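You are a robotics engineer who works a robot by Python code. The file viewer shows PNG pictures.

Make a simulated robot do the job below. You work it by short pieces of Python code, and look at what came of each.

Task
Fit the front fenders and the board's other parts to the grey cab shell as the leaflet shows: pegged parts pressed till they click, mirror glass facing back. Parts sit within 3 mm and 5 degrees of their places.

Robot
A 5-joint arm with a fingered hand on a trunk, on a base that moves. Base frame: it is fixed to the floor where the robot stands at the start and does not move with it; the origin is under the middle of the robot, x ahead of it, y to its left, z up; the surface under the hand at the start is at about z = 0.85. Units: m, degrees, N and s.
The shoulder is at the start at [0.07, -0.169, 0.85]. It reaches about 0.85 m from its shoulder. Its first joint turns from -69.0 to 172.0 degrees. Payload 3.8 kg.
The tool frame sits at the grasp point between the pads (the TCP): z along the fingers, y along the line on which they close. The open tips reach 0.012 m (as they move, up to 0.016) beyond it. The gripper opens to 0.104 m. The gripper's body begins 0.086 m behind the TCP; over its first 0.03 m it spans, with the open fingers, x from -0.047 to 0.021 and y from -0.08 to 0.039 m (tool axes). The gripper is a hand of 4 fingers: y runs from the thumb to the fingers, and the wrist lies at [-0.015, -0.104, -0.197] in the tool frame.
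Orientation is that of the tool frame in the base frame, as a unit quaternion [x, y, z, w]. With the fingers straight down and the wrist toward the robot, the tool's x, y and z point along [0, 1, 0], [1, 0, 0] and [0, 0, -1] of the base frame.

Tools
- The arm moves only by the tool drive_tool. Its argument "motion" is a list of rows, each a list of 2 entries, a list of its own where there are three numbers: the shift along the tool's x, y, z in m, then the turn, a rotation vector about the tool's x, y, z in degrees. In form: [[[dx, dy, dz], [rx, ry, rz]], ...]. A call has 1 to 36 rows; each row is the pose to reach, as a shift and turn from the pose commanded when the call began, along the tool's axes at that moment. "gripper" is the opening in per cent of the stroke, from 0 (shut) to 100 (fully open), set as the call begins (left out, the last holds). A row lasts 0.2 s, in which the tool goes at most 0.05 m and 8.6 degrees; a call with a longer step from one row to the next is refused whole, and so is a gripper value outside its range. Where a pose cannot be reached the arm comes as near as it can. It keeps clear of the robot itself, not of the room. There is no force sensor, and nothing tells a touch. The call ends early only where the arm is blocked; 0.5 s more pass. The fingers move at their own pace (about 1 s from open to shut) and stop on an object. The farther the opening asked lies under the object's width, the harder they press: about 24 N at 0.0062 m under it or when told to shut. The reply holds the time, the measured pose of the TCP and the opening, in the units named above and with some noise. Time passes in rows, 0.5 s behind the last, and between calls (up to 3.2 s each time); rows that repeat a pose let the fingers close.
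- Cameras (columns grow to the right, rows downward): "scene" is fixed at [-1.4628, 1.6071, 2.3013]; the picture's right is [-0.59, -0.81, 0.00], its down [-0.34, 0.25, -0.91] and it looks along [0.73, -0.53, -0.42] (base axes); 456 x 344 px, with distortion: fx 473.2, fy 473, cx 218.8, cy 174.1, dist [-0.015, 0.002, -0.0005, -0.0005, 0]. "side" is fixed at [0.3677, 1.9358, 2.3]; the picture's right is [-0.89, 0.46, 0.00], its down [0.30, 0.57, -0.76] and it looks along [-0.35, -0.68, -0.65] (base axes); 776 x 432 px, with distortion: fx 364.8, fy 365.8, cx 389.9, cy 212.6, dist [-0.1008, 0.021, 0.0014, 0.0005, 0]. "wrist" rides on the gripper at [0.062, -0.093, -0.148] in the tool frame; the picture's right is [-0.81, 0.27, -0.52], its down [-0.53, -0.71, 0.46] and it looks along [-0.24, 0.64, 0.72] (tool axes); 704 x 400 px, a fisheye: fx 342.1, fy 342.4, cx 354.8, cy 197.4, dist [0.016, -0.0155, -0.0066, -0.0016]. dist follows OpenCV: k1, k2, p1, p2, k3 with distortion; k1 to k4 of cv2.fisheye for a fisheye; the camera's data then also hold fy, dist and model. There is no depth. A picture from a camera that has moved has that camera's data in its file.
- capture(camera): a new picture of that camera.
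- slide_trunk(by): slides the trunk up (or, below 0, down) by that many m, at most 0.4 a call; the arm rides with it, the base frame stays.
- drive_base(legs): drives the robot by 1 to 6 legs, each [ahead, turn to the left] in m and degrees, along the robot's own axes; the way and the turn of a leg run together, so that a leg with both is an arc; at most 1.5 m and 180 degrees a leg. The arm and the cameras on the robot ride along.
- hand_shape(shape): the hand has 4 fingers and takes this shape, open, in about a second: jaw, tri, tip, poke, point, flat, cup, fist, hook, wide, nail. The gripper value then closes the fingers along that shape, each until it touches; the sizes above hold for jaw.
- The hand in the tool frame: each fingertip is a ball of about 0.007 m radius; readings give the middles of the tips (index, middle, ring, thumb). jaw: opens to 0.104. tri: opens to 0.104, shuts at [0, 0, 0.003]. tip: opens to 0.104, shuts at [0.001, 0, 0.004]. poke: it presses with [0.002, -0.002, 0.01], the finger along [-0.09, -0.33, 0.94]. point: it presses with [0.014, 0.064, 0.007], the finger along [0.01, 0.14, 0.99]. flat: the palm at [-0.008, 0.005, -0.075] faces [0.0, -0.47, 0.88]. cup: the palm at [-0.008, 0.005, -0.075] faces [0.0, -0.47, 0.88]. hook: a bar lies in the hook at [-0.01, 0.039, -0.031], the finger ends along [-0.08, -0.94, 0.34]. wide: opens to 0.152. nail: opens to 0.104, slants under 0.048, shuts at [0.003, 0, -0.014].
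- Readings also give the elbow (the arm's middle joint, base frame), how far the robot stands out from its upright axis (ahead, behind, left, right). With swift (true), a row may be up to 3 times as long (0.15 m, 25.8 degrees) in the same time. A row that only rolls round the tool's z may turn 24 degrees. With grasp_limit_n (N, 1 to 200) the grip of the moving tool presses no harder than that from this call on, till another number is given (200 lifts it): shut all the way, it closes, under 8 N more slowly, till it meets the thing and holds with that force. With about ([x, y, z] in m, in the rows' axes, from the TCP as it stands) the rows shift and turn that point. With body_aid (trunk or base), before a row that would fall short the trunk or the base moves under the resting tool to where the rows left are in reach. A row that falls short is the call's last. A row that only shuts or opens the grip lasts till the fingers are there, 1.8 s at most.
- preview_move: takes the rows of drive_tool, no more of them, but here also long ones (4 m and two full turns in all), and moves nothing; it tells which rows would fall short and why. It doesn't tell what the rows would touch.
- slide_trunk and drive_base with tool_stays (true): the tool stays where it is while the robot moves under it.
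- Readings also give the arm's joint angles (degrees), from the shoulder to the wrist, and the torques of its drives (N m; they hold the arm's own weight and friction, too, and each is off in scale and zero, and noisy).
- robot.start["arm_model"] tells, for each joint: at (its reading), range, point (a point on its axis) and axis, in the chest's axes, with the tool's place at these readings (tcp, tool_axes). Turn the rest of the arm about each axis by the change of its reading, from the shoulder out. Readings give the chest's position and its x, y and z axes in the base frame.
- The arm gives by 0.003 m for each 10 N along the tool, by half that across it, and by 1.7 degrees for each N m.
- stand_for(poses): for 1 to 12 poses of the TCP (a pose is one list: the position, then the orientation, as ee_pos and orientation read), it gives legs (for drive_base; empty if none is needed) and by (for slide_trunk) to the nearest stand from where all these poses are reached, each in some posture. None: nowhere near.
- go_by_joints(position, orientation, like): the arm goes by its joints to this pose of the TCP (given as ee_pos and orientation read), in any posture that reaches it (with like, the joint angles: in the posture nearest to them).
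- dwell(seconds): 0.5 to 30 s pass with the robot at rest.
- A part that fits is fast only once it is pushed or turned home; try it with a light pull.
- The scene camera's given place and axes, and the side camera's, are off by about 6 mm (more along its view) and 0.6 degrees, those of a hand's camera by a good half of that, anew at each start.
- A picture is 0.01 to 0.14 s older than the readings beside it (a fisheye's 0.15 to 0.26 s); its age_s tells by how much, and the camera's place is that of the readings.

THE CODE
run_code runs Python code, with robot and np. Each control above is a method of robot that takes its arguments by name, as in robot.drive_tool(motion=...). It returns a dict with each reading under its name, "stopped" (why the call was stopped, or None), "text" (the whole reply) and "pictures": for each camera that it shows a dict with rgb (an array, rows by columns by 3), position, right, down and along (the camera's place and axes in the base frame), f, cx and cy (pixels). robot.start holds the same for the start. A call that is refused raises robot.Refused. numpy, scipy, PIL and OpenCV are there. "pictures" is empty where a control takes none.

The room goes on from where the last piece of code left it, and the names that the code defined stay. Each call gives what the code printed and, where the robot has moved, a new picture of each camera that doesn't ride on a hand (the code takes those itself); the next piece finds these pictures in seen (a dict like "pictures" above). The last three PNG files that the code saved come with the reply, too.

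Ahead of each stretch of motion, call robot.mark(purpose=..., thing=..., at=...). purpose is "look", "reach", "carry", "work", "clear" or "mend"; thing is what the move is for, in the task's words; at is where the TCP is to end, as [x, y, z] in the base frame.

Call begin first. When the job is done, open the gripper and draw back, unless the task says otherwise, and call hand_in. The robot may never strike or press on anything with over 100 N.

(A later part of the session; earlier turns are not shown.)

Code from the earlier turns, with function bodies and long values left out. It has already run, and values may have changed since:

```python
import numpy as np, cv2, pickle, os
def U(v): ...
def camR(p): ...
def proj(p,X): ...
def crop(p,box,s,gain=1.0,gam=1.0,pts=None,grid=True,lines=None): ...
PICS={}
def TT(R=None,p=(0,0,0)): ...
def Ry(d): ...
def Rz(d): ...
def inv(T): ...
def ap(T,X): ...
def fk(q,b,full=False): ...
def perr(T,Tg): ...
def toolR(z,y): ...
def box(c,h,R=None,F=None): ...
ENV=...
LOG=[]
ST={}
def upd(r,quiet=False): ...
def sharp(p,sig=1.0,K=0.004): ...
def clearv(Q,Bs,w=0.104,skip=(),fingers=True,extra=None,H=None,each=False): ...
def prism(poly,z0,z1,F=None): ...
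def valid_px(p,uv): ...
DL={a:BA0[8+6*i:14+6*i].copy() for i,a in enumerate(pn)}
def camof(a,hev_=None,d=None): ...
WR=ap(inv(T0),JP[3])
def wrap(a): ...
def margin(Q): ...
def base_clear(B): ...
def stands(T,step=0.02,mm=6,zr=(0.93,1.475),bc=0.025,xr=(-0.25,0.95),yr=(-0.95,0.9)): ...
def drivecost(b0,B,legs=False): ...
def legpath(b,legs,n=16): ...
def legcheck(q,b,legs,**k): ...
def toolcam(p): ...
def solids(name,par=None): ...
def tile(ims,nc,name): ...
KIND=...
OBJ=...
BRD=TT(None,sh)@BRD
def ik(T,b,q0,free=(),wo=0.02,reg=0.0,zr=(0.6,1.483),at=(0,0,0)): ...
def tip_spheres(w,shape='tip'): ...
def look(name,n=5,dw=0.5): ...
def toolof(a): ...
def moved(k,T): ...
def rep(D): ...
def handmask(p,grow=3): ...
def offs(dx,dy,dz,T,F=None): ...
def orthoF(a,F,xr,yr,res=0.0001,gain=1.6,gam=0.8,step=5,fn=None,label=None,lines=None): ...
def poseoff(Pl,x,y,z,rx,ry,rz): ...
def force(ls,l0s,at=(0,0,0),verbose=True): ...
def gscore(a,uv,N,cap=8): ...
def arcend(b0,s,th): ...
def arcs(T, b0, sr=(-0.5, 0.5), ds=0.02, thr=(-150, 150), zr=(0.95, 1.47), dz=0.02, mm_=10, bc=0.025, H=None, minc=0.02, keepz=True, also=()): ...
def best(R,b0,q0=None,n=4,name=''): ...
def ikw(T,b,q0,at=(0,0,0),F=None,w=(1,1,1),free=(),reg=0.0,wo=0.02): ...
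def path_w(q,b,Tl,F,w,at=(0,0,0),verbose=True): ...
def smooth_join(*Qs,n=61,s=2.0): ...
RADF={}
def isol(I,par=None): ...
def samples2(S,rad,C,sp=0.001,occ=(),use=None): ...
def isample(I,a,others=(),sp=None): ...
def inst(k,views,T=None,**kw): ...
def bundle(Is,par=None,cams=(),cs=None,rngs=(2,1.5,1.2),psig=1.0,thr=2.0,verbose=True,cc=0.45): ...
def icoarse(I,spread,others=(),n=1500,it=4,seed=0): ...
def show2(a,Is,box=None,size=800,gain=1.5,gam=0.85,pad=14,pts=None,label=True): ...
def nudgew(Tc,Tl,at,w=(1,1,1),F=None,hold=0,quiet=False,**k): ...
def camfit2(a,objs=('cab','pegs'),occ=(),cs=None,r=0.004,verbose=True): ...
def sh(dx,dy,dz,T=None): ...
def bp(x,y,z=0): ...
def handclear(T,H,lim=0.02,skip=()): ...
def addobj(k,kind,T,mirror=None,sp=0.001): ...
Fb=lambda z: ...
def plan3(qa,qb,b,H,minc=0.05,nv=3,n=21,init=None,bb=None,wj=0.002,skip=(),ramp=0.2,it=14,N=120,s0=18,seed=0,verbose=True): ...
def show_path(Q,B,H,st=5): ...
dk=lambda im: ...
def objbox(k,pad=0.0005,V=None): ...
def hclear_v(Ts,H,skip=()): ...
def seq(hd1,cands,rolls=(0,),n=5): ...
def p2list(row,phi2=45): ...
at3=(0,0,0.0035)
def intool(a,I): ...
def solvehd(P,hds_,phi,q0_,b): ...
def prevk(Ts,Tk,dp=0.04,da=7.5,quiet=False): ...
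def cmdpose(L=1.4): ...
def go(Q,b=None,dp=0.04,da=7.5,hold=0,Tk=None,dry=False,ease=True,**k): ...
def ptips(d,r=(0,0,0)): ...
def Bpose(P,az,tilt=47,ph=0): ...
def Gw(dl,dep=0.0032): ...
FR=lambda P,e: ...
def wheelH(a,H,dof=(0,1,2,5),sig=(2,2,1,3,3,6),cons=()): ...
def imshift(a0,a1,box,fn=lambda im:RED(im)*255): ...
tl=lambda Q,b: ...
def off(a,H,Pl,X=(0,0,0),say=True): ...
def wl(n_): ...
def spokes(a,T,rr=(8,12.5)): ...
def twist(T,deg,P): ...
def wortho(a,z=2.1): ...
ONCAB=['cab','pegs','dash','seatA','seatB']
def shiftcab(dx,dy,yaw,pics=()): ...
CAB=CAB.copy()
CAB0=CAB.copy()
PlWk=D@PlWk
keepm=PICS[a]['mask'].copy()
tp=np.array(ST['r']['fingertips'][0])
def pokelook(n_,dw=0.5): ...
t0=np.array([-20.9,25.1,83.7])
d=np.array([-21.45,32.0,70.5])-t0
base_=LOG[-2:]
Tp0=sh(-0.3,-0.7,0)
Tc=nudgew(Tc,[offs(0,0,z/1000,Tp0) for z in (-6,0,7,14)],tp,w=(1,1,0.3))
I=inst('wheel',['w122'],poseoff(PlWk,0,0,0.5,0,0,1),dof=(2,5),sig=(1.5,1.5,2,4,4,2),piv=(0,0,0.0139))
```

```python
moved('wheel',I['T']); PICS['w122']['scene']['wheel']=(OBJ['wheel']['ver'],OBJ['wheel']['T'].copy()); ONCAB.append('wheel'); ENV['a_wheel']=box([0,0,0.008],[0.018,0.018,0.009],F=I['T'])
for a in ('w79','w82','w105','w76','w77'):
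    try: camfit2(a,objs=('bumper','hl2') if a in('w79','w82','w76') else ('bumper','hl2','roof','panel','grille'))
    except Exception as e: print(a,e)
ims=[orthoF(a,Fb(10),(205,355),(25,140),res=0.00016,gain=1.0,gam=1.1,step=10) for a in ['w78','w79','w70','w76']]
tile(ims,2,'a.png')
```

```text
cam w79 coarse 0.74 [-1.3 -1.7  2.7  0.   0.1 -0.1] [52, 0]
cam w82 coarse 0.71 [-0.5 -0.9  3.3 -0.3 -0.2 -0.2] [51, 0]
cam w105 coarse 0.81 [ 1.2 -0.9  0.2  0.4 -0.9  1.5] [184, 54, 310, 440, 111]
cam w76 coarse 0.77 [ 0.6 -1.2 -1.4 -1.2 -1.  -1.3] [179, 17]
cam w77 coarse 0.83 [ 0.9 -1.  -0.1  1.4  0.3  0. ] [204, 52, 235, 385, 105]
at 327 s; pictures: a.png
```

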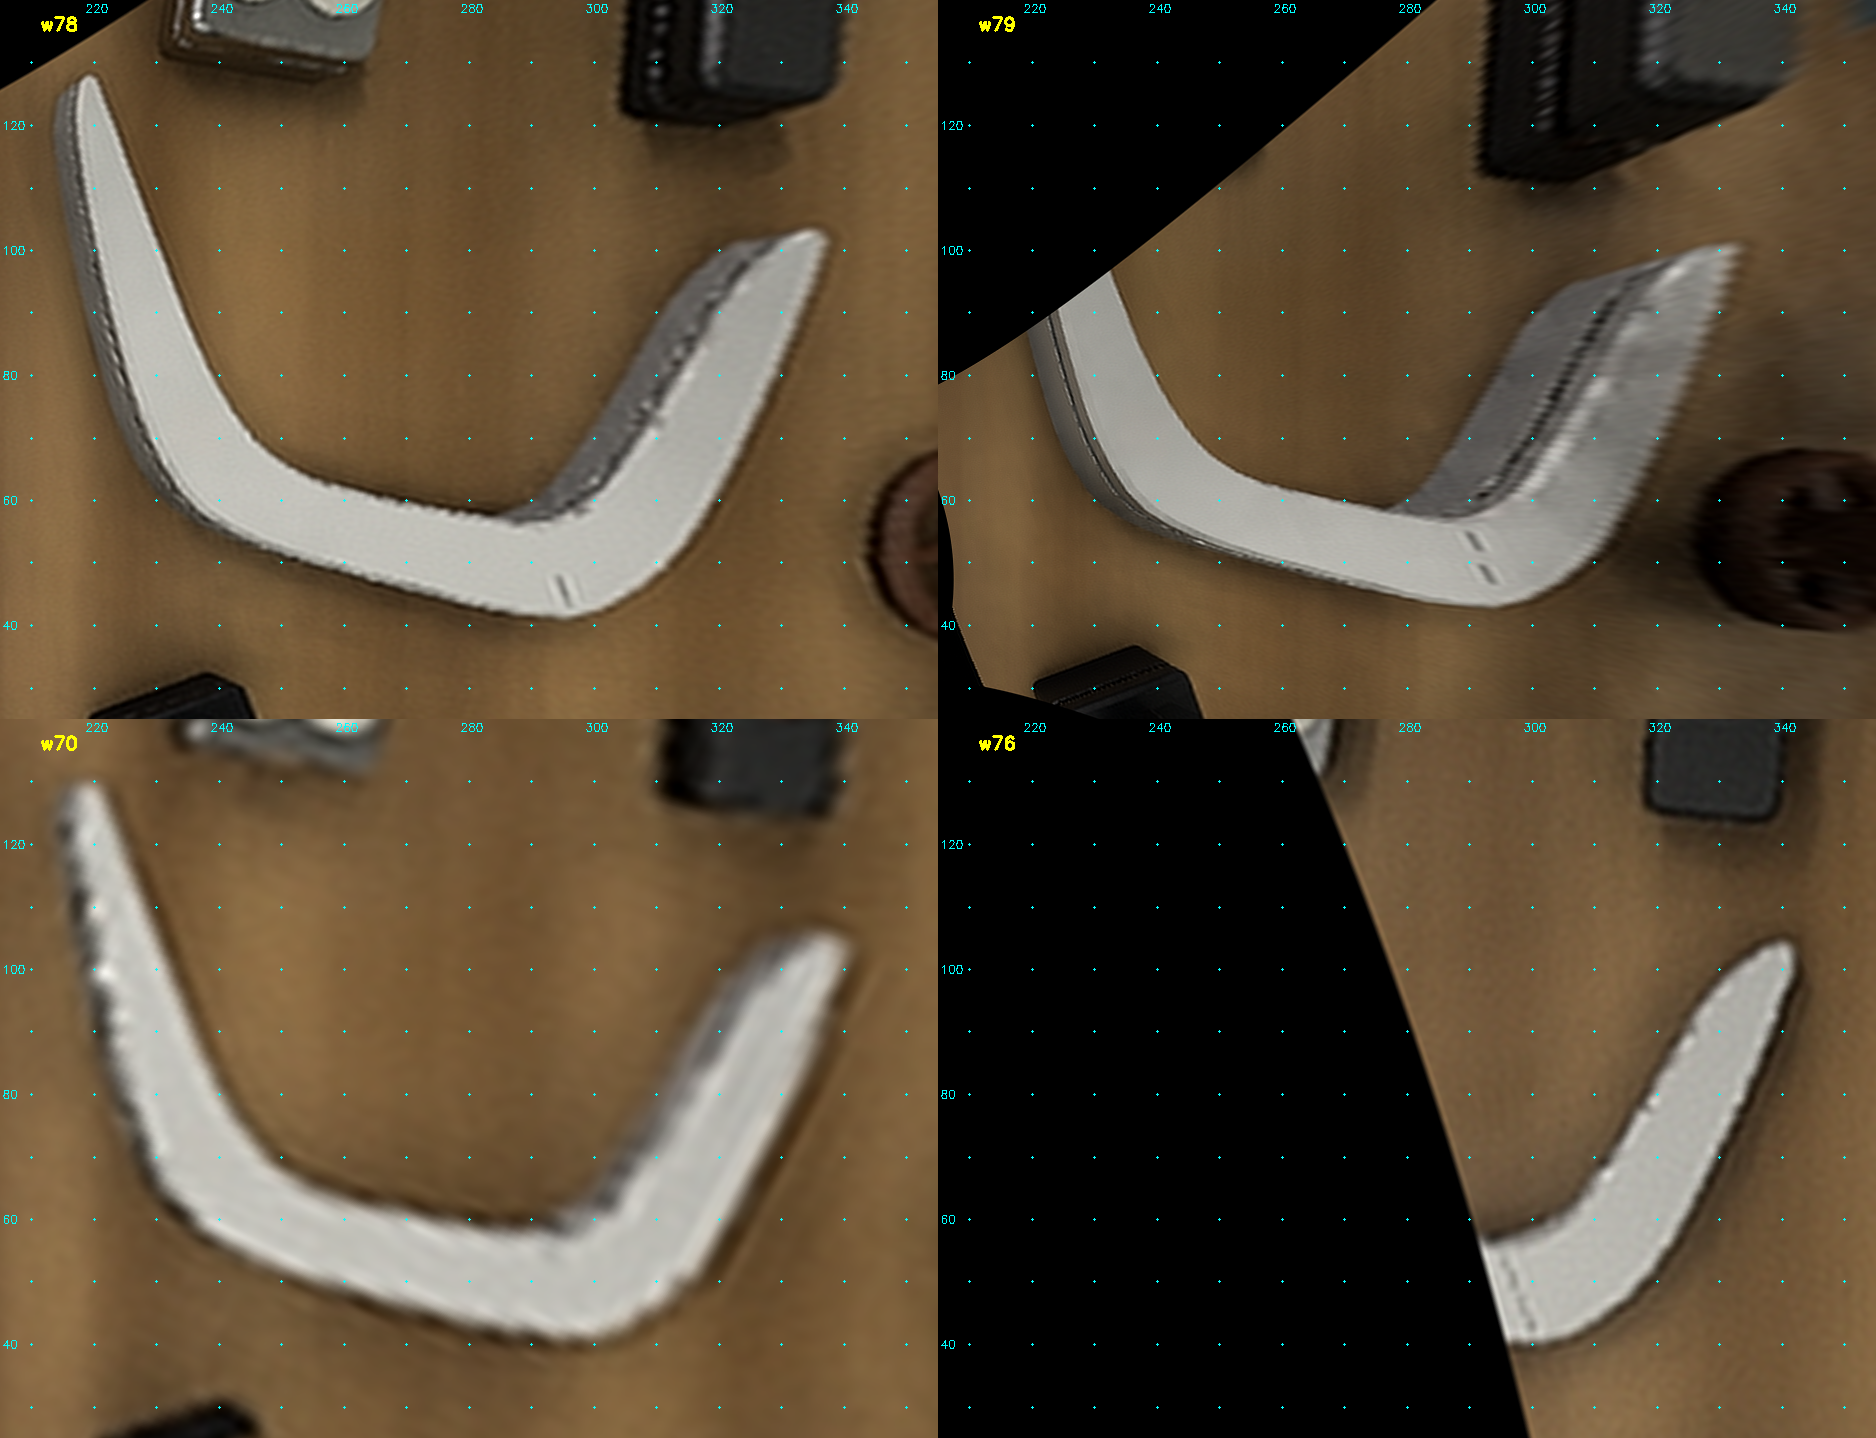

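```python
src='''
SHARPB=set()
_samples2=samples2
def samples2(S,rad,C,sp=0.001,occ=(),use=None):
    s=_samples2(S,rad,C,sp,occ,use)
    if s is not None and getattr(S,'sharpb',False):
        V=np.concatenate(S); s['O']=s['O']*~((V[s['I'],2]<1e-5)&(V[s['J'],2]<1e-5))[:,None]
    return s
class SL(list): pass
_isol=isol
def isol(I,par=None):
    S,r=_isol(I,par)
    if I['kind'] in SHARPB: S=SL(S); S.sharpb=True
    return S,r
'''
open('lib18.py','w').write(src); exec(src)
# stations read from F2 (board mm): outer, inner
Ob=np.array([(218.3,126.5),(217.8,120),(220.5,104),(224,88),(228,73),(231.5,65),(236,59),(242,55),(252,51.7),(272,46.3),(288,42.2),(298,40.5),(306,41.7),(313,45.5),(319,52),(329,71),(337,89),(341.5,100),(341.8,103)],float)
Ib=np.array([(220.7,127.5),(223.5,121.5),(229.5,105.5),(236,90),(242,77.5),(245,73),(248,69.5),(251.5,66.8),(257,64.3),(275,60.3),(289,57.6),(296,57.3),(301,58.2),(305,60),(308.5,64),(318,79),(326.5,94),(334,102),(339.5,105)],float)
ex=U(np.r_[Ob[-1]-Ob[0],0]); ey=np.cross([0,0,1],ex); org=np.array([271.,54.,0])
toL=lambda P:np.c_[(P-org[:2])@ex[:2],-(P-org[:2])@ey[:2]]
FO,FI=toL(Ob),toL(Ib); FD_=(FO-FI)/np.linalg.norm(FO-FI,axis=1)[:,None]
def k_fender(c):
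    O=FO+FD_*np.array([c['o%d'%i] for i in range(len(FO))])[:,None]; I=FI+FD_*np.array([c['i%d'%i] for i in range(len(FO))])[:,None]
    for j,k,key in ((0,1,'e0'),(-1,-2,'e1')):
        d=U((FO[j]+FI[j])-(FO[k]+FI[k])); O[j]+=d*c[key]; I[j]+=d*c[key]
    return [prism(np.array([O[i],O[i+1],I[i+1],I[i]])/1000,0,c['t']/1000) for i in range(len(O)-1)]
KIND['fender']=(k_fender,dict(t=7.8,r=1.8,e0=0.,e1=0.,**{'o%d'%i:0. for i in range(len(FO))},**{'i%d'%i:0. for i in range(len(FO))})); RADF['fender']=lambda c:[c['r']]*(len(FO)-1); SHARPB.add('fender')
# frame: x rear, y up, z outward for the right fender; the left one is mirrored in x
aF2=np.degrees(np.arctan2(ex[1],ex[0])); addobj('F2','fender',TT(BRD[:3,:3]@Rz(aF2+180),bp(271,54,0)),mirror=0,sp=0.0015); addobj('F1','fender',TT(BRD[:3,:3]@Rz(-90-15.6),bp(168,80,0)),sp=0.0015)
for a in ('w70','w105','w77'): PICS[a]['mask']=handmask(PICS[a])
J1=inst('F1',['w70','w105','w77','w10'],dof=(0,1,5),sig=(5,5,1,1,1,5)); icoarse(J1,(3,3,0,0,0,2)); bundle([J1],rngs=(3,2,1.5))
J2=inst('F2',['w70','w78','w76','w10'],dof=(0,1,5),sig=(2,2,1,1,1,2)); bundle([J2],rngs=(3,2,1.5))
tile([show2('w105',[J1],size=640),show2('w78',[J2],size=640),show2('w79',[dict(J2,views=['w79'])],size=640)],3,'a.png')
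```

```text
F1  w70:163/0.71 w105:173/0.62 w77:180/0.63 w10:168/0.78 moved [-0.55  1.37  0.  ] [ 0.    0.   -0.83] sd [0.21 0.09 3.37]
  F2  w70:161/0.43 w78:143/0.67 w76:62/0.44 w10:148/0.44 moved [-0.39  0.28  0.  ] [ 0.    0.   -0.96] sd [0.18 0.07 2.88]
at 327 s; pictures: a.png
```

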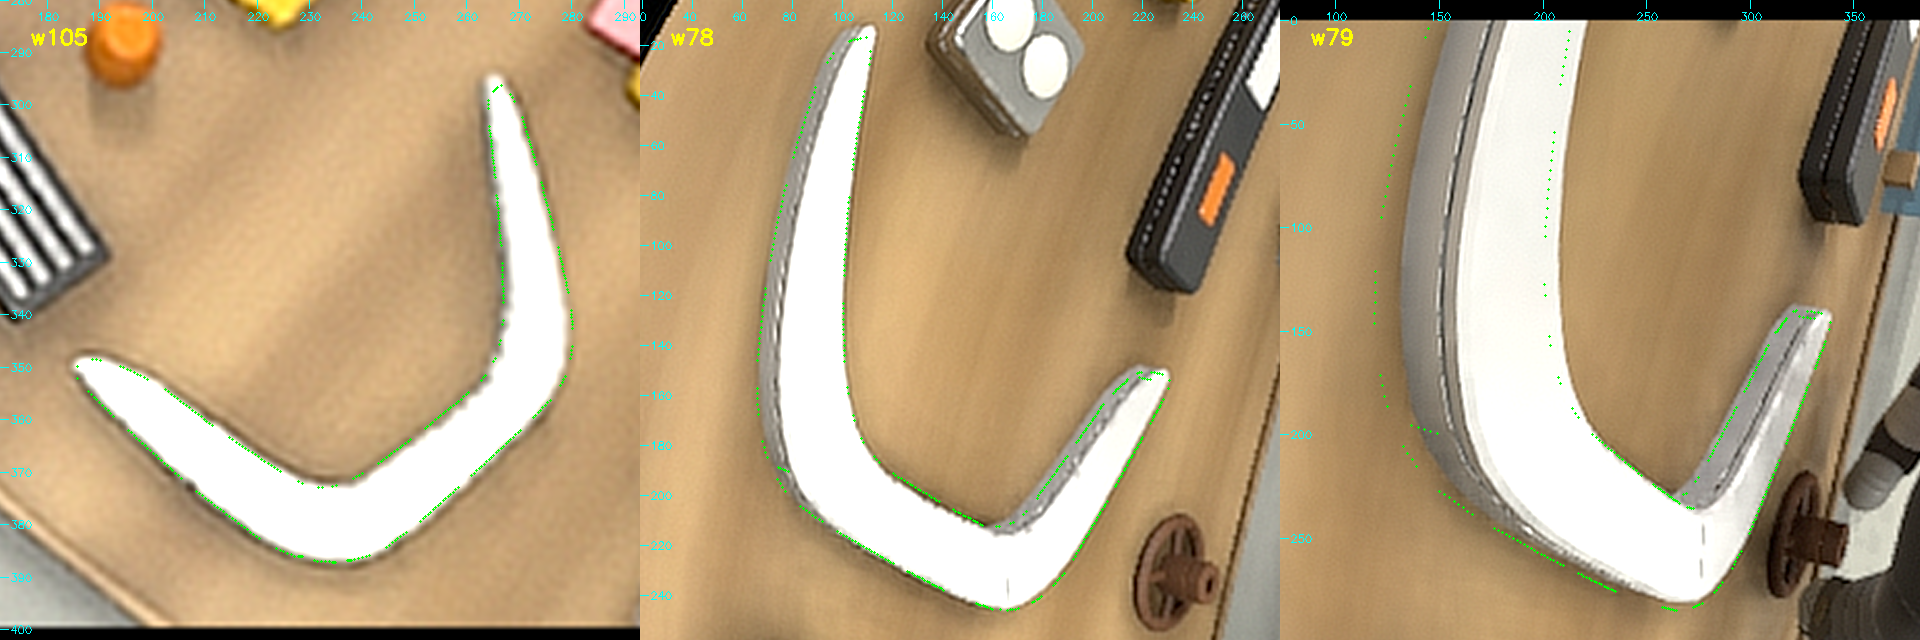

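```python
src='''
def chroma(a,name=None,fn=None):
    n=name or a+'c'; p=dict(PICS[a]); im=p['rgb'].astype(np.float32); f=(im[...,0]-im[...,2])/(im.sum(2)+10)*400+60 if fn is None else fn(im)
    p['rgb']=np.repeat(f[...,None],3,2).astype(np.float32); p.pop('_g',None); PICS[n]=p; DL[n]=DL.get(a,np.zeros(6)).copy(); return n
'''
open('lib18.py','a').write(src); exec(src)
V2=[chroma(a) for a in ('w70','w78','w76','w79','w82','w10','w75')]; V1=[chroma(a) for a in ('w70','w105','w77','w10','w84','w85','w86')]
camfit2('w85',objs=('panel','doorR','roof'),verbose=False); DL['w85c']=DL['w85'].copy(); DL['w75c']=DL.get('w74',np.zeros(6)).copy()
for a in ('w79c','w82c','w75c'): PICS[a]['mask']=handmask(PICS[a]); 
J1=inst('F1',V1,J1['T'],dof=(0,1,5),sig=(3,3,1,1,1,3)); J2=inst('F2',V2,J2['T'],dof=(0,1,5),sig=(3,3,1,1,1,3))
for a in ('w79c','w82c'): bundle([dict(J2,views=[a],dof=())],cams=[a],rngs=(10,8,5,3),cs=[.003]*3+[.003]*3,thr=6,verbose=False)
Jb=inst('bumper',['w79c','w82c','w78c','w75c'],w=0.5)
for i in range(2): bundle([J1,J2],par={'fender':True},cams=list(set(V1+V2)),cs=[.0012]*3+[.002]*3,rngs=(3,2,1.5),psig=1.0,thr=4,verbose=i==1)
tile([show2(a[:-1],[dict(J,views=[a[:-1]])],size=640) if not DL.update({a[:-1]:DL[a].copy()}) else 0 for a,J in (('w105c',J1),('w78c',J2),('w79c',J2),('w82c',J2),('w76c',J2),('w84c',J1))],3,'a.png')
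```

```text
F1  w70c:152/0.12 w105c:156/0.12 w77c:158/0.18 w10c:152/0.34 w84c:141/0.14 w85c:141/0.14 w86c:141/0.14 moved [-0.08  0.03  0.  ] [0.   0.   0.03] sd [0.52 0.47 5.64]
  F2  w70c:152/0.26 w78c:151/0.13 w76c:56/0.12 w79c:118/0.14 w82c:115/0.13 w10c:156/0.21 w75c:55/0.25 moved [ 0.14 -0.    0.  ] [ 0.    0.   -0.17] sd [0.56 0.46 5.48]
  cam w77c [-0.2  0.2  0.1 -0.2 -0.1 -0.1]
  cam w75c [ 0.2 -1.5 -0.8  0.5 -0.2 -0.2]
  cam w70c [-0.8  0.6 -0.2 -0.8  0.2  0. ]
  cam w86c [-0.6 -0.9  0.2  0.7 -0.9 -0.3]
  cam w76c [-0.1 -0.  -0.2 -0.1 -0.2  0. ]
  cam w84c [-0.  -0.3 -0.2  0.1 -0.1  0.2]
  cam w10c [-0.6  0.1 -0.2  0.3 -1.1 -0.3]
  cam w85c [-0.6 -0.9  0.2  0.6 -0.8 -0.3]
  cam w79c [ 0.  -0.7 -0.6 -0.2 -1.2  0.6]
  cam w82c [ 0.9  0.5 -0.7  0.4 -1.2  0.3]
  cam w105c [-0.1  0.2 -0.1 -0.4  0.2  0.2]
  cam w78c [-0.4  1.7  0.6 -0.6  0.3 -0.6]
fender {'t': 9.0, 'r': 2.56, 'e0': 1.85, 'e1': 0.69, 'o0': 0.22, 'o1': 0.14, 'o2': 0.0, 'o3': -0.35, 'o4': -0.83, 'o5': -1.16, 'o6': -0.58, 'o7': 0.09, 'o8': 1.17, 'o9': 1.13, 'o10': 1.12, 'o11': 0.82, 'o12': 1.33, 'o13': -0.43, 'o14': 1.29, 'o15': 0.79, 'o16': 0.27, 'o17': -0.28, 'o18': -0.66, 'i0': -0.76, 'i1': -0.57, 'i2': -1.01, 'i3': -0.28, 'i4': -0.23, 'i5': -0.6, 'i6': -0.05, 'i7': -0.06, 'i8': 1.01, 'i9': 1.22, 'i10': 0.37, 'i11': 0.35, 'i12': -0.36, 'i13': -1.17, 'i14': -0.79, 'i15': -0.97, 'i16': -0.84, 'i17': -1.69, 'i18': -0.49}
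at 327 s; pictures: a.png
```

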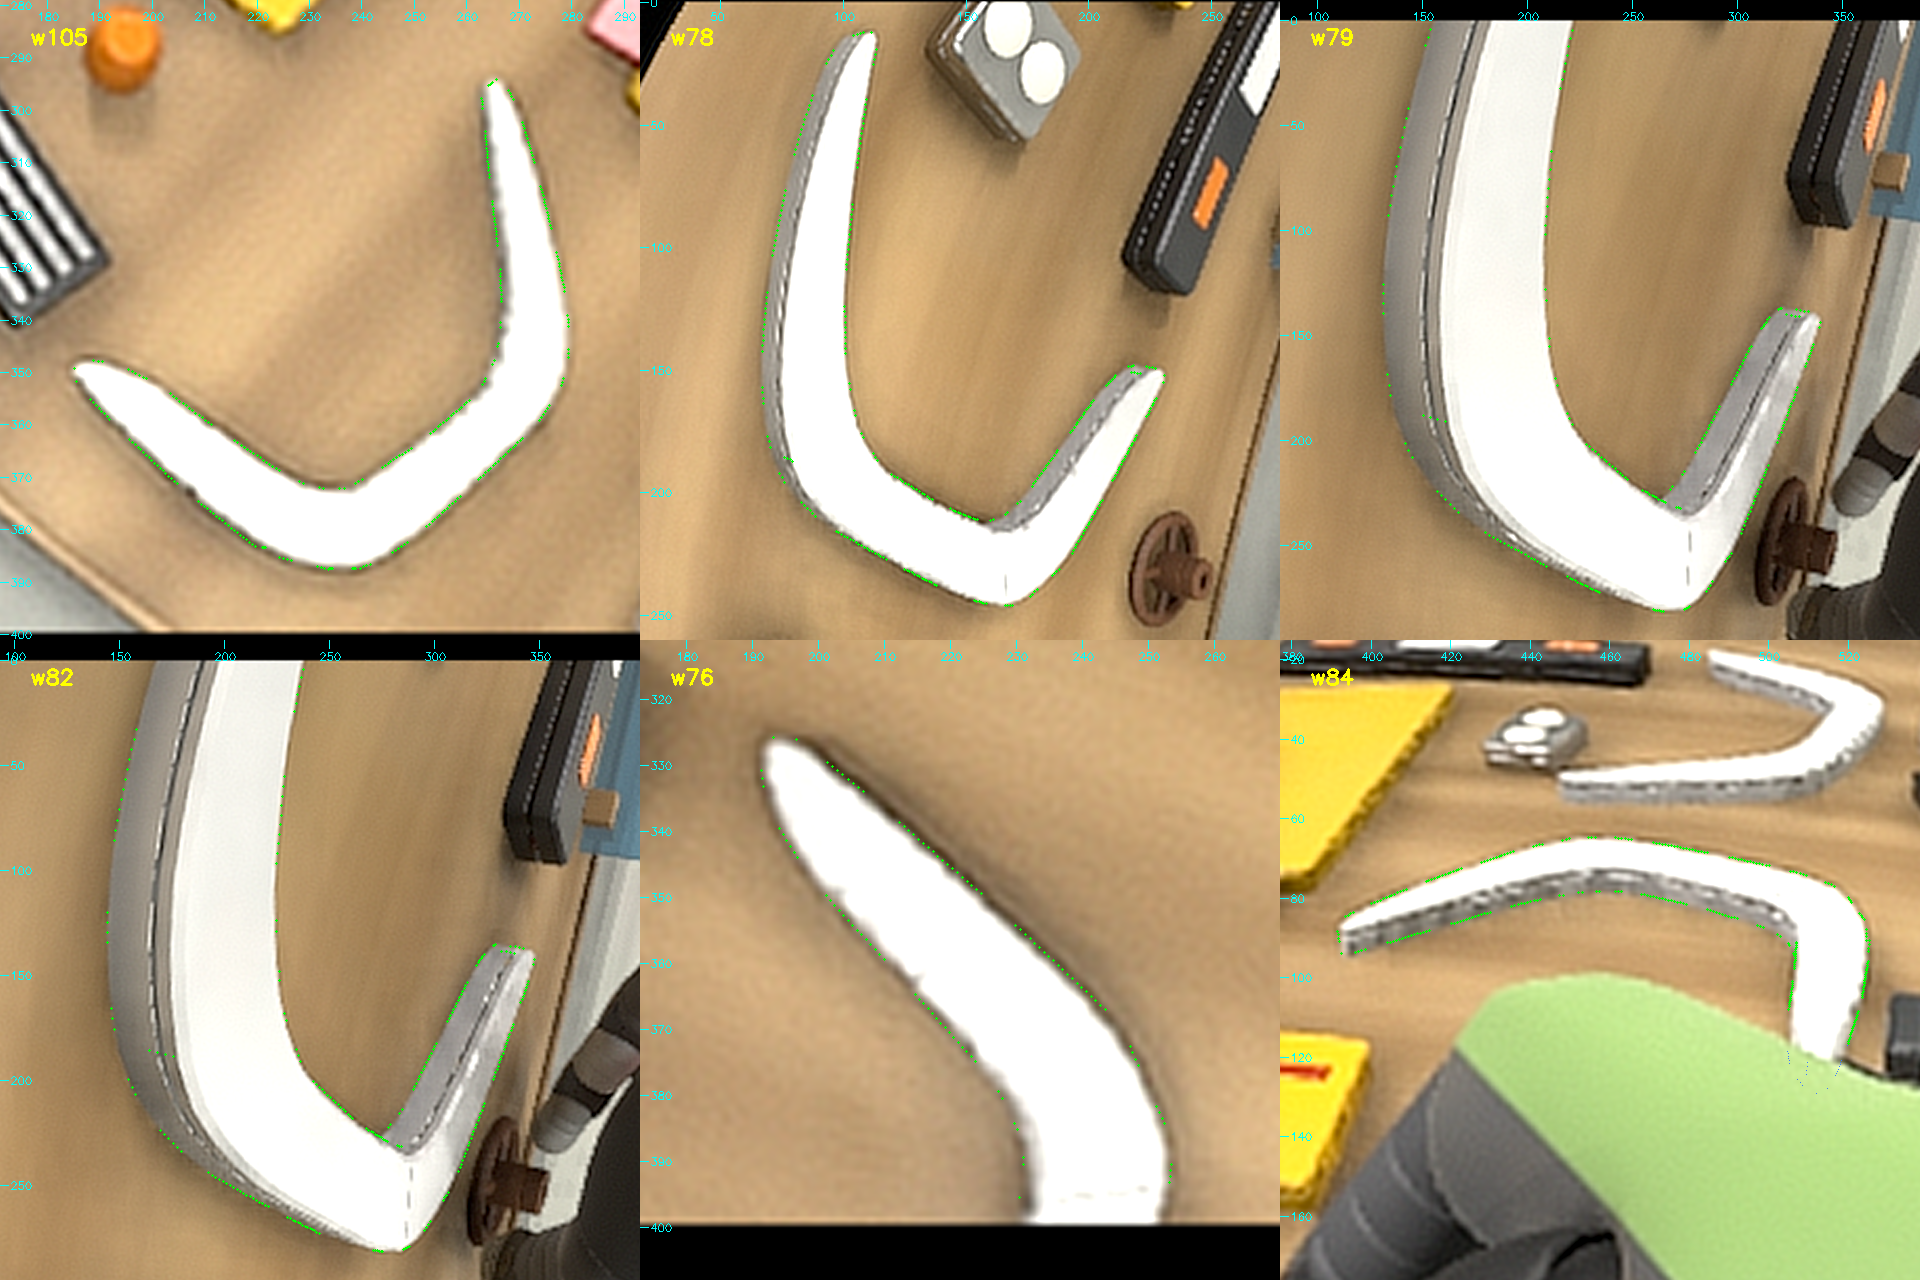

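```python
OBJ['F1']['T']=J1['T'].copy(); OBJ['F2']['T']=J2['T'].copy()
S=solids('F1'); OUT=np.array([v[0,:2] for v in S]+[S[-1][1,:2]])*1000; INN=np.array([v[3,:2] for v in S]+[S[-1][2,:2]])*1000
print(np.c_[OUT,INN,np.linalg.norm(OUT-INN,axis=1)].round(1))
for sg in (1,-1):
    X=ap(CAB0,np.array([0,sg*0.0748,-0.01])); L=[]
    for k,p in PICS.items():
        if not k.startswith('w') or k.endswith('c') or 'mask' not in p: continue
        c=camof(k); v=ap(inv(CAB0),c['position'])-[0,sg*0.0748,-0.01]; uv=proj(c,X)
        if sg*v[1]>0.02 and valid_px(c,uv)[0] and (X-c['position'])@c['along']>0: L.append((round(sg*v[1]/np.linalg.norm(v)**2,2),k,(v*1000).round(0),uv[0].round(0)))
    L.sort(key=lambda x:-x[0]); print(sg,L[:8])
```

```text
[[-66.2 -63.  -63.2 -65.    3.6]
 [-64.7 -54.8 -58.8 -57.7   6.6]
 [-59.  -39.7 -49.4 -43.2  10.1]
 [-52.2 -24.7 -40.9 -28.9  12.1]
 [-45.1 -11.  -32.7 -17.8  14.1]
 [-40.   -4.2 -28.6 -14.2  15.1]
 [-35.    1.2 -25.5 -11.   15.4]
 [-28.7   4.5 -21.5  -9.   15.3]
 [-18.5   7.  -15.9  -6.5  13.7]
 [  2.4   8.5   2.7  -5.7  14.2]
 [ 19.    9.5  17.1  -6.5  16.2]
 [ 29.3   9.   24.   -7.6  17.4]
 [ 37.3   6.7  28.5 -10.1  18.9]
 [ 42.6   0.2  31.5 -13.2  17.3]
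 [ 48.5  -6.2  34.3 -17.3  18. ]
 [ 54.5 -27.2  40.6 -33.8  15.4]
 [ 58.6 -46.7  46.2 -49.9  12.7]
 [ 60.4 -58.4  51.2 -59.1   9.2]
 [ 60.2 -62.3  57.7 -63.7   2.9]]
1 [(np.float64(1.32), 'w13', array([200., 682., 112.]), array([624.,  50.])), (np.float64(1.32), 'w14', array([200., 682., 113.]), array([624.,  51.])), (np.float64(1.29), 'w12', array([186., 692., 152.]), array([589.,  72.])), (np.float64(1.28), 'w15', array([206., 687., 156.]), array([606.,  81.])), (np.float64(0.95), 'w0', array([-220.,  159.,  307.]), array([363., 227.])), (np.float64(0.84), 'w19', array([ 37.,  49., 233.]), array([386., 376.])), (np.float64(0.84), 'w20', array([ 36.,  48., 233.]), array([386., 375.])), (np.float64(0.84), 'w21', array([ 37.,  49., 234.]), array([385., 376.]))]
-1 [(np.float64(0.93), 'w8', array([-301., -211.,  302.]), array([259.,  98.]))]
at 327 s; pictures: none, as the robot has not moved
```

```python
src='''
RS_=np.array([[1,0,0],[0,0,1],[0,-1,0.]]).T    # right side: part x rear, y up, z outward
LS_=np.array([[-1,0,0],[0,0,1],[0,1,0.]]).T    # left side: part x front
FS_=np.array([[0,-1,0],[0,0,1],[-1,0,0.]]).T   # front: part x to the cab's right
def Gp(x,y,ang,z=0.0072,lean=0): return TT(Rz(ang)@toolR([0,0,-1],[0,1,0])@Ry(lean),[x/1000,y/1000,z])@TT(None,[0,0,-0.0036])
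'''
open('lib18.py','a').write(src); exec(src)
PlF=lambda dx=5.2,dz=-3.2,rot=0:CAB@TT(RS_@Rz(rot),[dx/1000,-0.0748,dz/1000])
b=ST['b'].copy(); qn=ST['q'].copy(); H14=tip_spheres(0.014,'tri')
for nm,G in (('bar',Gp(-3,1.2,181)),('barL',Gp(-9,0.8,184)),('bend',Gp(-25,-2,180+27))):
    Tp=OBJ['F1']['T']@G; Tq=PlF()@G; print(nm,handclear(Tp,tip_spheres(0.028,'tri'),0.01),handclear(Tq,H14,0.01))
    Qs,Bs=stands(Tp,step=0.008,mm=3); print(len(Qs))
    if len(Qs):
        for m_ in (4,6,8,12):
            k=margin(Qs)>m_
            if k.any(): c=drivecost(b,Bs[k]); i=np.argmin(c); print('  m',m_,Qs[k][i].round(0),Bs[k][i].round(3),base_clear(Bs[k][i]).round(3))
```

```text
bar {'bench': 7.2, 'board': 0.6, 'p_F11': -0.4, 'p_F12': 9.0} {'c_floor': 0.8, 'c_sideR': 0.6}
454
  m 4 [-62. 142.  41. 106.  29.] [ 0.194 -0.122 58.411  1.019] [0.068]
  m 6 [-60. 140.  51.  95.  32.] [ 0.225 -0.168 62.768  1.059] [0.035]
  m 8 [-58. 138.  49.  98.  36.] [ 0.232 -0.206 67.043  1.035] [0.025]
barL {'bench': 7.2, 'board': 0.6, 'p_F11': -0.1, 'p_F12': 5.1} {'c_floor': 0.8, 'c_sideR': 0.6}
221
  m 4 [-62. 143.  45. 102.  28.] [ 0.209 -0.139 59.538  1.035] [0.054]
  m 6 [-60. 141.  41. 106.  32.] [ 0.215 -0.179 64.706  1.011] [0.042]
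bend {'bench': 7.2, 'board': 0.6, 'p_F11': -3.0, 'p_F12': 0.9} {'c_floor': 0.8, 'c_sideR': 0.6}
1466
  m 4 [ 41.  52.  22. -83.  99.] [  0.68    0.872 -13.695   1.283] [0.025]
  m 6 [ 41.  52.  22. -83.  99.] [  0.68    0.872 -13.695   1.283] [0.025]
  m 8 [ 41.  52.  22. -83.  99.] [  0.68    0.872 -13.695   1.283] [0.025]
  m 12 [ 39.  50.  26. -84.  98.] [  0.697   0.873 -16.395   1.283] [0.026]
at 327 s; pictures: none, as the robot has not moved
```

```python
src='''
def twolegs(b0,b1,bc=0.022,n=1):
    # leg 1 is an arc (s1,t1); leg 2 the arc that ends at b1's place, plus a turn on the spot
    S,T=np.meshgrid(np.arange(-0.5,0.501,0.01),np.arange(-170,171,1.0)); S=S.ravel(); T=T.ravel(); M=arcend(b0,S,T); d=b1[:2]-M[:,:2]; L=np.linalg.norm(d,axis=1); a=wrap(np.degrees(np.arctan2(d[:,1],d[:,0]))-M[:,2])
    bk=np.abs(a)>90; a=np.where(bk,wrap(a+180),a); t2=2*a; s2=np.where(bk,-1,1)*L/np.sinc(np.radians(t2)/2/np.pi); t3=wrap(b1[2]-M[:,2]-t2)
    c=(np.abs(S)+np.abs(s2))/0.25+(np.abs(T)+np.abs(t2)+np.abs(t3))/45+0.6*(np.abs(t3)>0.6)+0.6*((np.abs(S)>1e-6)|(np.abs(T)>1e-6)); out=[]
    for i in np.argsort(c)[:3000]:
        legs=[[float(S[i]),float(T[i])],[float(s2[i]),float(t2[i]+(t3[i] if abs(t3[i])<=0.6 else 0))]]+([[0.,float(t3[i])]] if abs(t3[i])>0.6 else []); legs=[l for l in legs if abs(l[0])>1e-6 or abs(l[1])>1e-6]
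        if base_clear(legpath(b0,legs)).min()>bc:
            out.append((round(float(c[i]),2),[[round(l[0],3),round(l[1],1)] for l in legs]))
            if len(out)>=n: break
    return out
def consdir(q,b):
    # rotation direction (cab axes) that the arm cannot give while the pinch point stays
    A=TT(None,(0,0,0.0035)); T=fk(q,b)@A; J=np.stack([perr(fk(q+1e-3*e,b)@A,T) for e in np.eye(5)],1); u=np.linalg.svd(J)[0][:,-1]; r=u[3:]/np.linalg.norm(u[3:]); return (CAB[:3,:3].T@r).round(2),(CAB[:3,:3].T@u[:3]/np.linalg.norm(u[3:])*57.3/1000).round(2)
'''
open('lib18.py','a').write(src); exec(src)
G=Gp(-3,1.2,181); Tp=OBJ['F1']['T']@G; Tq=PlF()@G
Qs,Bs=stands(Tp,step=0.008,mm=5,bc=0.028); o=np.argsort(drivecost(b,Bs)+np.maximum(8-margin(Qs),0)*0.2)[:40:8]
for i in o:
    print(Qs[i].round(0),Bs[i].round(3),twolegs(b,Bs[i]),clearv(Qs[i][None],Bs[i],H=np.array([[*WR,0.04]]),each=True))
    R=arcs(Tq,Bs[i],sr=(-0.3,0.1),ds=0.02,thr=(-70,40),mm_=10,H=H14[H14[:,2]<-0.05],minc=0.015); r=best(R,Bs[i],Qs[i],n=2,name='    place')
    if r is not None: print('    ',consdir(r[:5],r[5:9]))
```

```text
[-58. 139.  47. 100.  35.] [ 0.224 -0.194 65.897  1.027] [] {'c_fpL': 0.0463, 'c_brkL': 0.039}
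    place c2.79 q [ -23.  123.   95.   66. -106.] b [ 0.224 -0.194 11.052  1.027] leg [  0.    -54.844] m 24
    place c3.31 q [ -23.  123.   94.   65. -105.] b [ 0.209 -0.207 13.136  1.027] leg [ -0.02  -52.761] m 24
     (array([-0.59, -0.35, -0.73]), array([-0.26, -0.1 , -0.  ]))
[-58. 138.  40. 107.  36.] [ 0.216 -0.198 67.037  0.995] [(4.79, [[-0.04, 90.0], [-0.182, 0.7], [0.0, -30.8]])] {'c_front': 0.0567, 'c_sideL': 0.0584, 'c_fpL': 0.0521, 'c_brkL': 0.031}
    place c2.75 q [ -19.  124.   93.   69. -102.] b [ 0.216 -0.198 12.225  0.995] leg [  0.    -54.812] m 23
    place c3.28 q [ -20.  123.   92.   69. -101.] b [ 0.201 -0.211 14.267  0.995] leg [ -0.02  -52.769] m 24
     (array([-0.55, -0.37, -0.75]), array([-0.26, -0.1 , -0.03]))
[-59. 140.  51.  96.  33.] [ 0.225 -0.167 62.26   1.051] [] {'c_fpL': 0.0585, 'c_brkL': 0.0596}
    place c2.75 q [ -27.  122.   92.   68. -110.] b [ 0.225 -0.167  9.877  1.051] leg [  0.    -52.383] m 25
    place c3.26 q [ -27.  122.   92.   68. -110.] b [ 0.225 -0.167  9.871  1.05 ] leg [  0.    -52.389] m 25
     (array([-0.65, -0.31, -0.69]), array([-0.26, -0.07,  0.02]))
[-59. 140.  47. 101.  33.] [ 0.217 -0.168 62.694  1.027] [(4.83, [[-0.04, 92.0], [-0.152, -0.3], [0.0, -36.2]])] {'c_fpL': 0.0588, 'c_brkL': 0.0495}
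    place c2.72 q [ -25.  123.   90.   70. -108.] b [ 0.217 -0.168 10.726  1.027] leg [  0.    -51.968] m 24
    place c3.24 q [ -25.  122.   88.   70. -107.] b [ 0.201 -0.18  12.824  1.027] leg [ -0.02  -49.871] m 25
     (array([-0.63, -0.33, -0.71]), array([-0.26, -0.07, -0.  ]))
[-59. 138.  47.  98.  35.] [ 0.224 -0.197 66.703  1.043] [] {'c_fpL': 0.0479, 'c_brkL': 0.046}
    place c2.81 q [ -25.  122.   96.   64. -107.] b [ 0.224 -0.197 11.201  1.043] leg [  0.    -55.502] m 25
    place c3.33 q [ -25.  122.   95.   63. -106.] b [ 0.209 -0.209 13.295  1.043] leg [ -0.02  -53.408] m 25
     (array([-0.61, -0.34, -0.72]), array([-0.26, -0.1 ,  0.01]))
at 327 s; pictures: none, as the robot has not moved
```

```python
i=o[3]; qP,bP=ik(Tp,Bs[i],Qs[i],free=[2],wo=0.1)[:2]; print(qP.round(1),bP)
b=ST['b'].copy(); Tk=cmdpose(); qk=ik(Tk,b,ST['q'],at=at3)[0]; Hbig=np.r_[tip_spheres(0.104,'tri'),[[0.05,0.02,-0.03,0.025],[0,0.1,-0.02,0.025]]]; Hp=tip_spheres(0.0,'tip')
print(fk(qP,b)[:3,3],clearv(qP[None],b,H=Hbig,each=True))
bU=b.copy(); bU[3]=1.345
print(clearv(qP[None],bU,H=Hbig,each=True),fk(qP,bU)[:3,3])
Q=plan3(qk,qP,bU,Hp,minc=0.04); show_path(Q,bU,Hp,st=8); go(Q,b,dry=True,Tk=Tk)
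L=twolegs(b,bP,n=3,bc=0.022); print(L); print(legcheck(qP,bU,L[0][1],H=Hbig))
```

```text
[-58.8 140.4  46.6 100.6  33.3] [ 0.2168 -0.1681 62.701   1.0269]
[ 0.7522 -0.3619  1.137 ] {'c_fpR': 0.0525}
{} [ 0.7522 -0.3619  1.1855]
plan cost 0.32 len 0.14 (direct 0.14) minclear 0.040 mid 0.063 margin 7 self 0.130
[[-40.    128.     97.     45.     72.      0.709  -0.247   1.111   0.04 ]
 [-42.    131.     89.     56.     63.      0.718  -0.271   1.124   0.063]
 [-45.    135.     79.     68.     56.      0.728  -0.294   1.139   0.072]
 [-49.    137.     69.     79.     49.      0.738  -0.317   1.155   0.072]
 [-53.    139.     59.     89.     41.      0.746  -0.341   1.17    0.079]
 [-59.    140.     47.    101.     33.      0.752  -0.362   1.186   0.092]]
len 0.14 {'c_rpL': 0.0563, 'c_fpL': 0.0403} self 0.130 margin 7
7 every row is in reach
[(4.83, [[-0.04, 92.0], [-0.152, -0.3], [0.0, -36.2]]), (4.87, [[-0.04, 91.0], [-0.153, 1.9], [0.0, -37.4]]), (4.87, [[-0.04, 93.0], [-0.152, -2.5], [0.0, -35.0]])]
({'shelf': 0.016}, 0.023, array([ 0.2167, -0.1676, 62.6982,  1.345 ]))
at 327 s; pictures: scene, side
```

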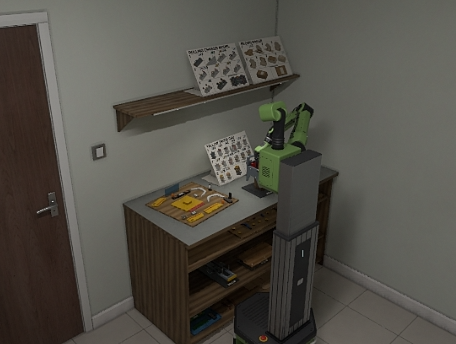

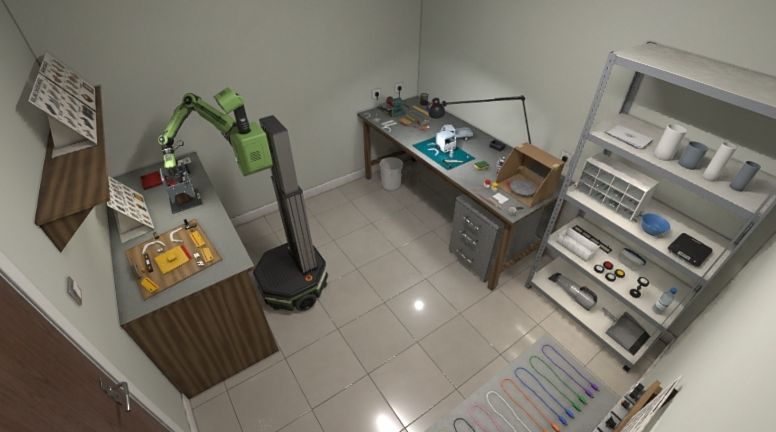

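```python
Qa=path_w(qk,b,[offs(0,0,z,Tk) for z in (0.015,0.03)],CAB,(1,1,0.3),at=at3); Q=smooth_join(Qa,plan3(Qa[-1],qP,b,Hp,minc=0.04)); print(clearv(Q,b,H=Hp,each=True)); lc=legcheck(qP,b,L[0][1],H=Hp); print(lc)
if min(lc[0].values(),default=1)>0.03 and go(Q,b,dry=True,Tk=Tk):
    robot.mark(purpose='clear',thing='steering wheel',at=[float(x) for x in fk(qP,b)[:3,3].round(3)])
    Tc=go(Q,b,Tk=Tk)
    robot.mark(purpose='reach',thing='right front fender',at=[float(x) for x in Tp[:3,3].round(3)])
    upd(robot.drive_base(legs=L[0][1])); print(bP)
```

```text
end q [-37.5 129.7  94.2  52.8  71.5] mm 0.00 deg [0.79 0.56 4.04]
plan cost 0.30 len 0.13 (direct 0.13) minclear 0.037 mid 0.051 margin 7 self 0.130
{'c_front': 0.0412, 'c_rear': 0.035, 'c_sideL': 0.0345, 'c_rpL': 0.0278, 'c_fpL': 0.029, 'c_brkL': 0.0484, 'c_rpR': 0.0508, 'c_fpR': 0.055, 'seatAb': 0.0566, 'seatBb': 0.0395, 'dash': 0.0253, 'dashk': 0.0308, 'a_wheel': 0.0136}
({'c_rear': 0.0397, 'c_rpL': 0.0435, 'c_rpR': 0.0421}, 0.023, array([ 0.2167, -0.1676, 62.6982,  1.2965]))
7 every row is in reach
rows 7 t 329.3 None q [-58.7 140.3  46.8 100.7  33.2] w 0.0001 tq [14.6   6.14 -2.67  0.89  0.11] err [-0.03  0.96  0.53] []
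t 336.4 stop None tcp [0.8272, 0.073, 1.1365] q [-58.7 140.4  46.9 100.5  33.3] b [ 0.2187 -0.1666 63.499   1.297 ] w 0.0001 tq [14.53  6.49 -2.61  0.9  -0.03]
[ 0.2168 -0.1681 62.701   1.0269]
at 336 s; pictures: scene, side
```

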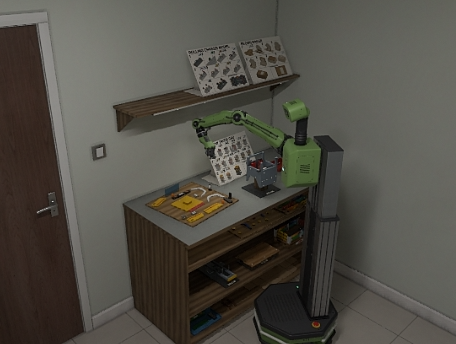

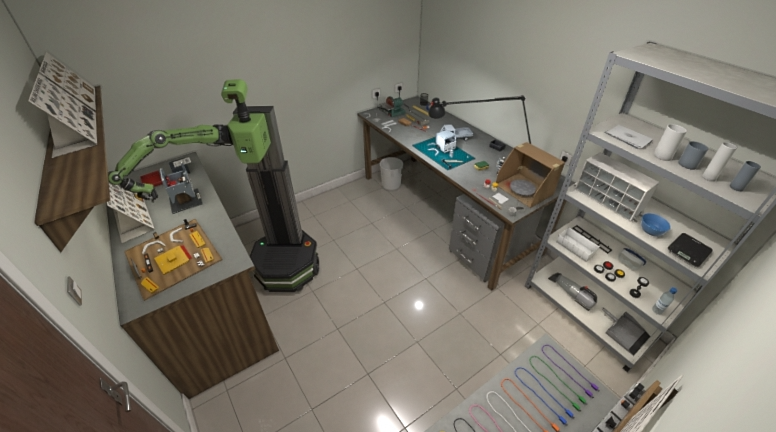

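```python
b=ST['b'].copy(); print(clearv(ST['q'][None],b,H=Hbig,each=True)); bL=b.copy(); bL[3]=1.027+0.055; print(clearv(np.tile(ST['q'],(8,1)),np.linspace(b,bL,8),H=tip_spheres(0.104,'tri'),each=True))
upd(robot.hand_shape(shape='tri'),True); upd(robot.slide_trunk(by=float(bL[3]-b[3])))
look('w123',n=8,dw=0.5); tile([crop(sharp(PICS['w123']),(0,0,704,400),2,1.2,0.95,grid=False)],1,'a.png')
```

```text
{}
{'board': 0.0553, 'p_panel': 0.0595, 'p_F12': 0.0535, 'p_F21': 0.0468, 'p_F22': 0.0463, 'p_bc1': 0.0593, 'p_m2': 0.0435}
t 340.4 stop None tcp [0.8263, 0.0725, 0.9229] q [-58.7 140.4  46.7 100.6  33.3] b [ 0.2184 -0.1679 63.5323  1.0811] w 0.1027 tq [14.61  6.32 -1.98  0.68  0.09]
at 341 s; pictures: scene, side, a.png
```

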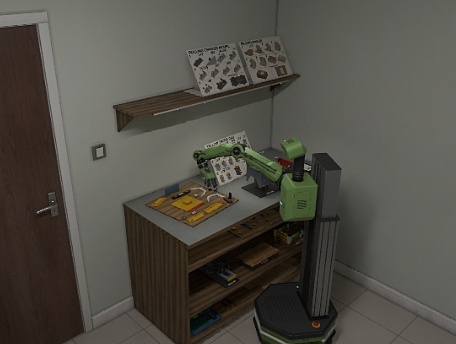

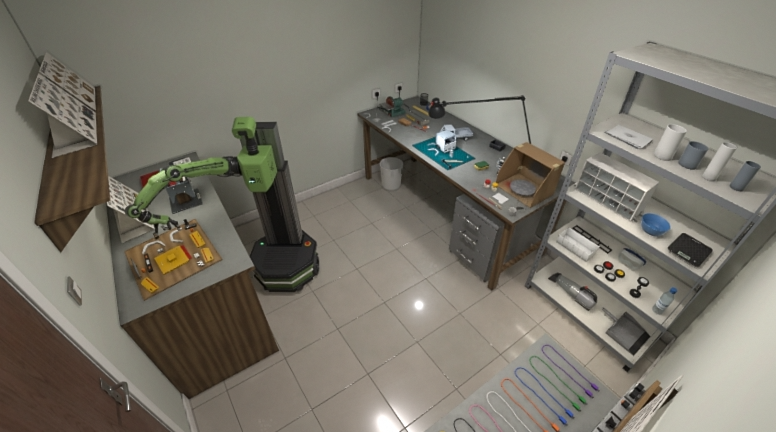

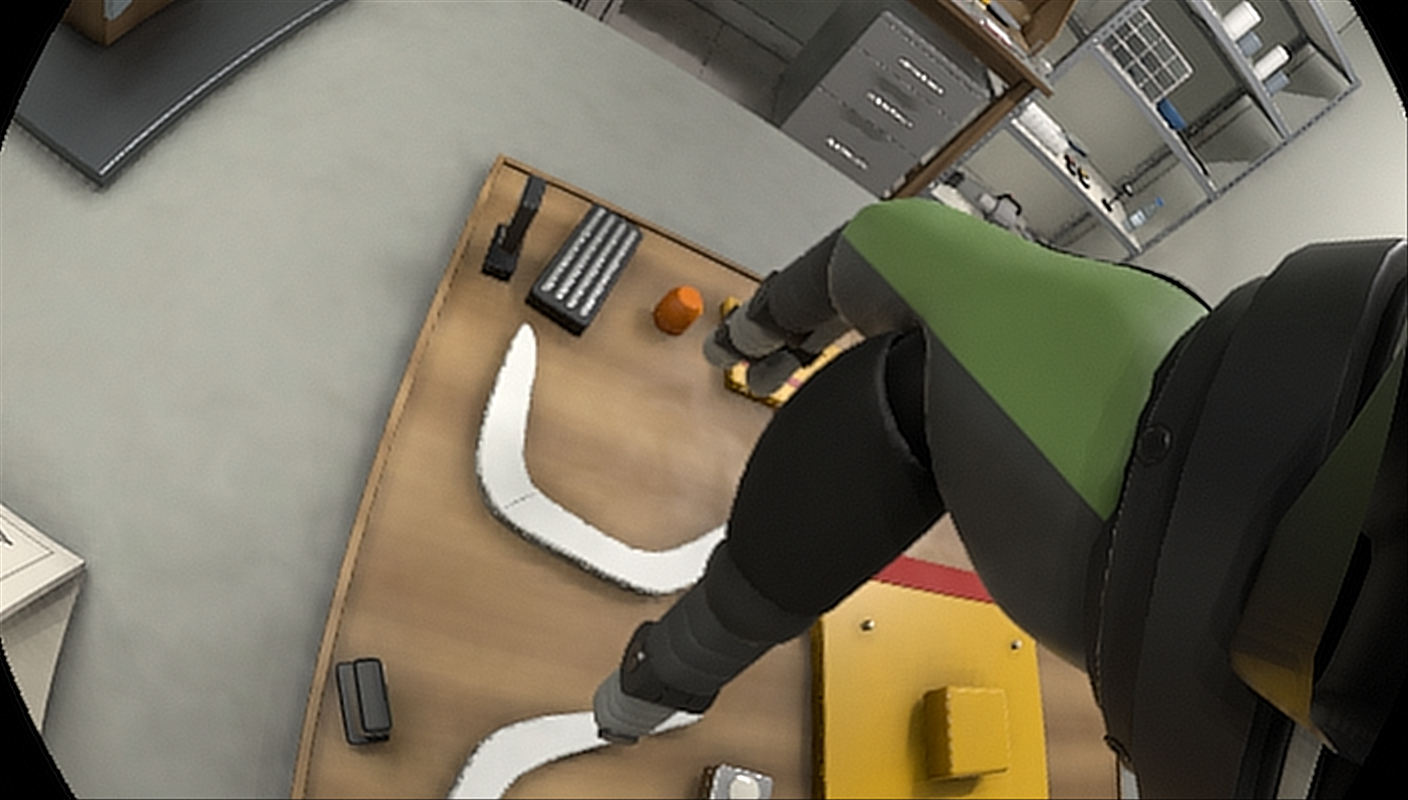

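```python
src='''
def camfitc(a,objs,cs=None,r=0.003,verbose=True,fn=None,thr=4):
    # camera from colour edges of things lying on the board
    n=chroma(a,fn=fn); DL[n]=np.zeros(6); Is=[inst(k,[n]) for k in objs]; c=camof(n); S=[(isample(I,n,Is,sp=0.002),I) for I in Is]; P=np.concatenate([ap(I['T'],s['P']) for s,I in S if s is not None]); N=np.concatenate([s['n'] for s,I in S if s is not None])
    R=camR(c); v=U(P.mean(0)-c['position']); e1=U(np.cross(v,R[:,1])); e2=np.cross(v,e1); g=np.arange(-r,r+1e-9,0.0005); D=np.array([x*e1+y*e2+z*v for z in (-0.002,0,0.002) for x in g for y in g])
    sc=gscore(n,proj(c,(P[None]+D[:,None]).reshape(-1,3)).reshape(len(D),len(P),2),N,cap=20); DL[n][:3]=-R.T@D[np.argmax(sc)]
    bundle(Is,cams=[n],cs=cs or [.0015]*3+[.0025]*3,rngs=(2.5,1.5,1.2),thr=thr,verbose=verbose); DL[a]=DL[n].copy(); return n
'''
open('lib18.py','a').write(src); exec(src)
a='w123'; camfitc(a,('F1','F2'))
b=ST['b'].copy(); Tk=cmdpose(); dT_=Tk@inv(toolof(a)); print(rep(inv(Tk)@dT_@Tk)); Tt=dT_@OBJ['F1']['T']@G
for z in (1.0,1.015,1.027,1.04,1.05):
    q,_,d,e=ikw(Tt,np.r_[b[:3],z],ST['q'],at=at3,F=Tt); print(z,q.round(1),round(d,2),e.round(2),margin(q))
```

```text
F1  w123c:87/0.36
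  F2  w123c:40/0.20
  cam w123c [-0.5  0.3 -1.2 -0.8  0.   1.6]
(array([-1.83,  2.16, -0.03]), array([ 0.07, -0.  , -0.04]))
1.0 [-56.5 139.6  45.  104.9  35. ] 0.0 [-1.61 -0.    0.29] [7.3565]
1.015 [-57.5 139.4  46.2 102.8  34.3] 0.0 [-1.41 -0.01  0.26] [7.6016]
1.027 [-58.3 139.2  47.1 101.   33.7] 0.0 [-1.17 -0.01  0.22] [7.6806]
1.04 [-59.3 139.1  48.1  99.1  33.1] 0.0 [-0.84 -0.01  0.16] [6.7485]
1.05 [-60.  139.   48.8  97.6  32.6] 0.0 [-0.52 -0.01  0.1 ] [6.0174]
at 341 s; pictures: scene, side
```

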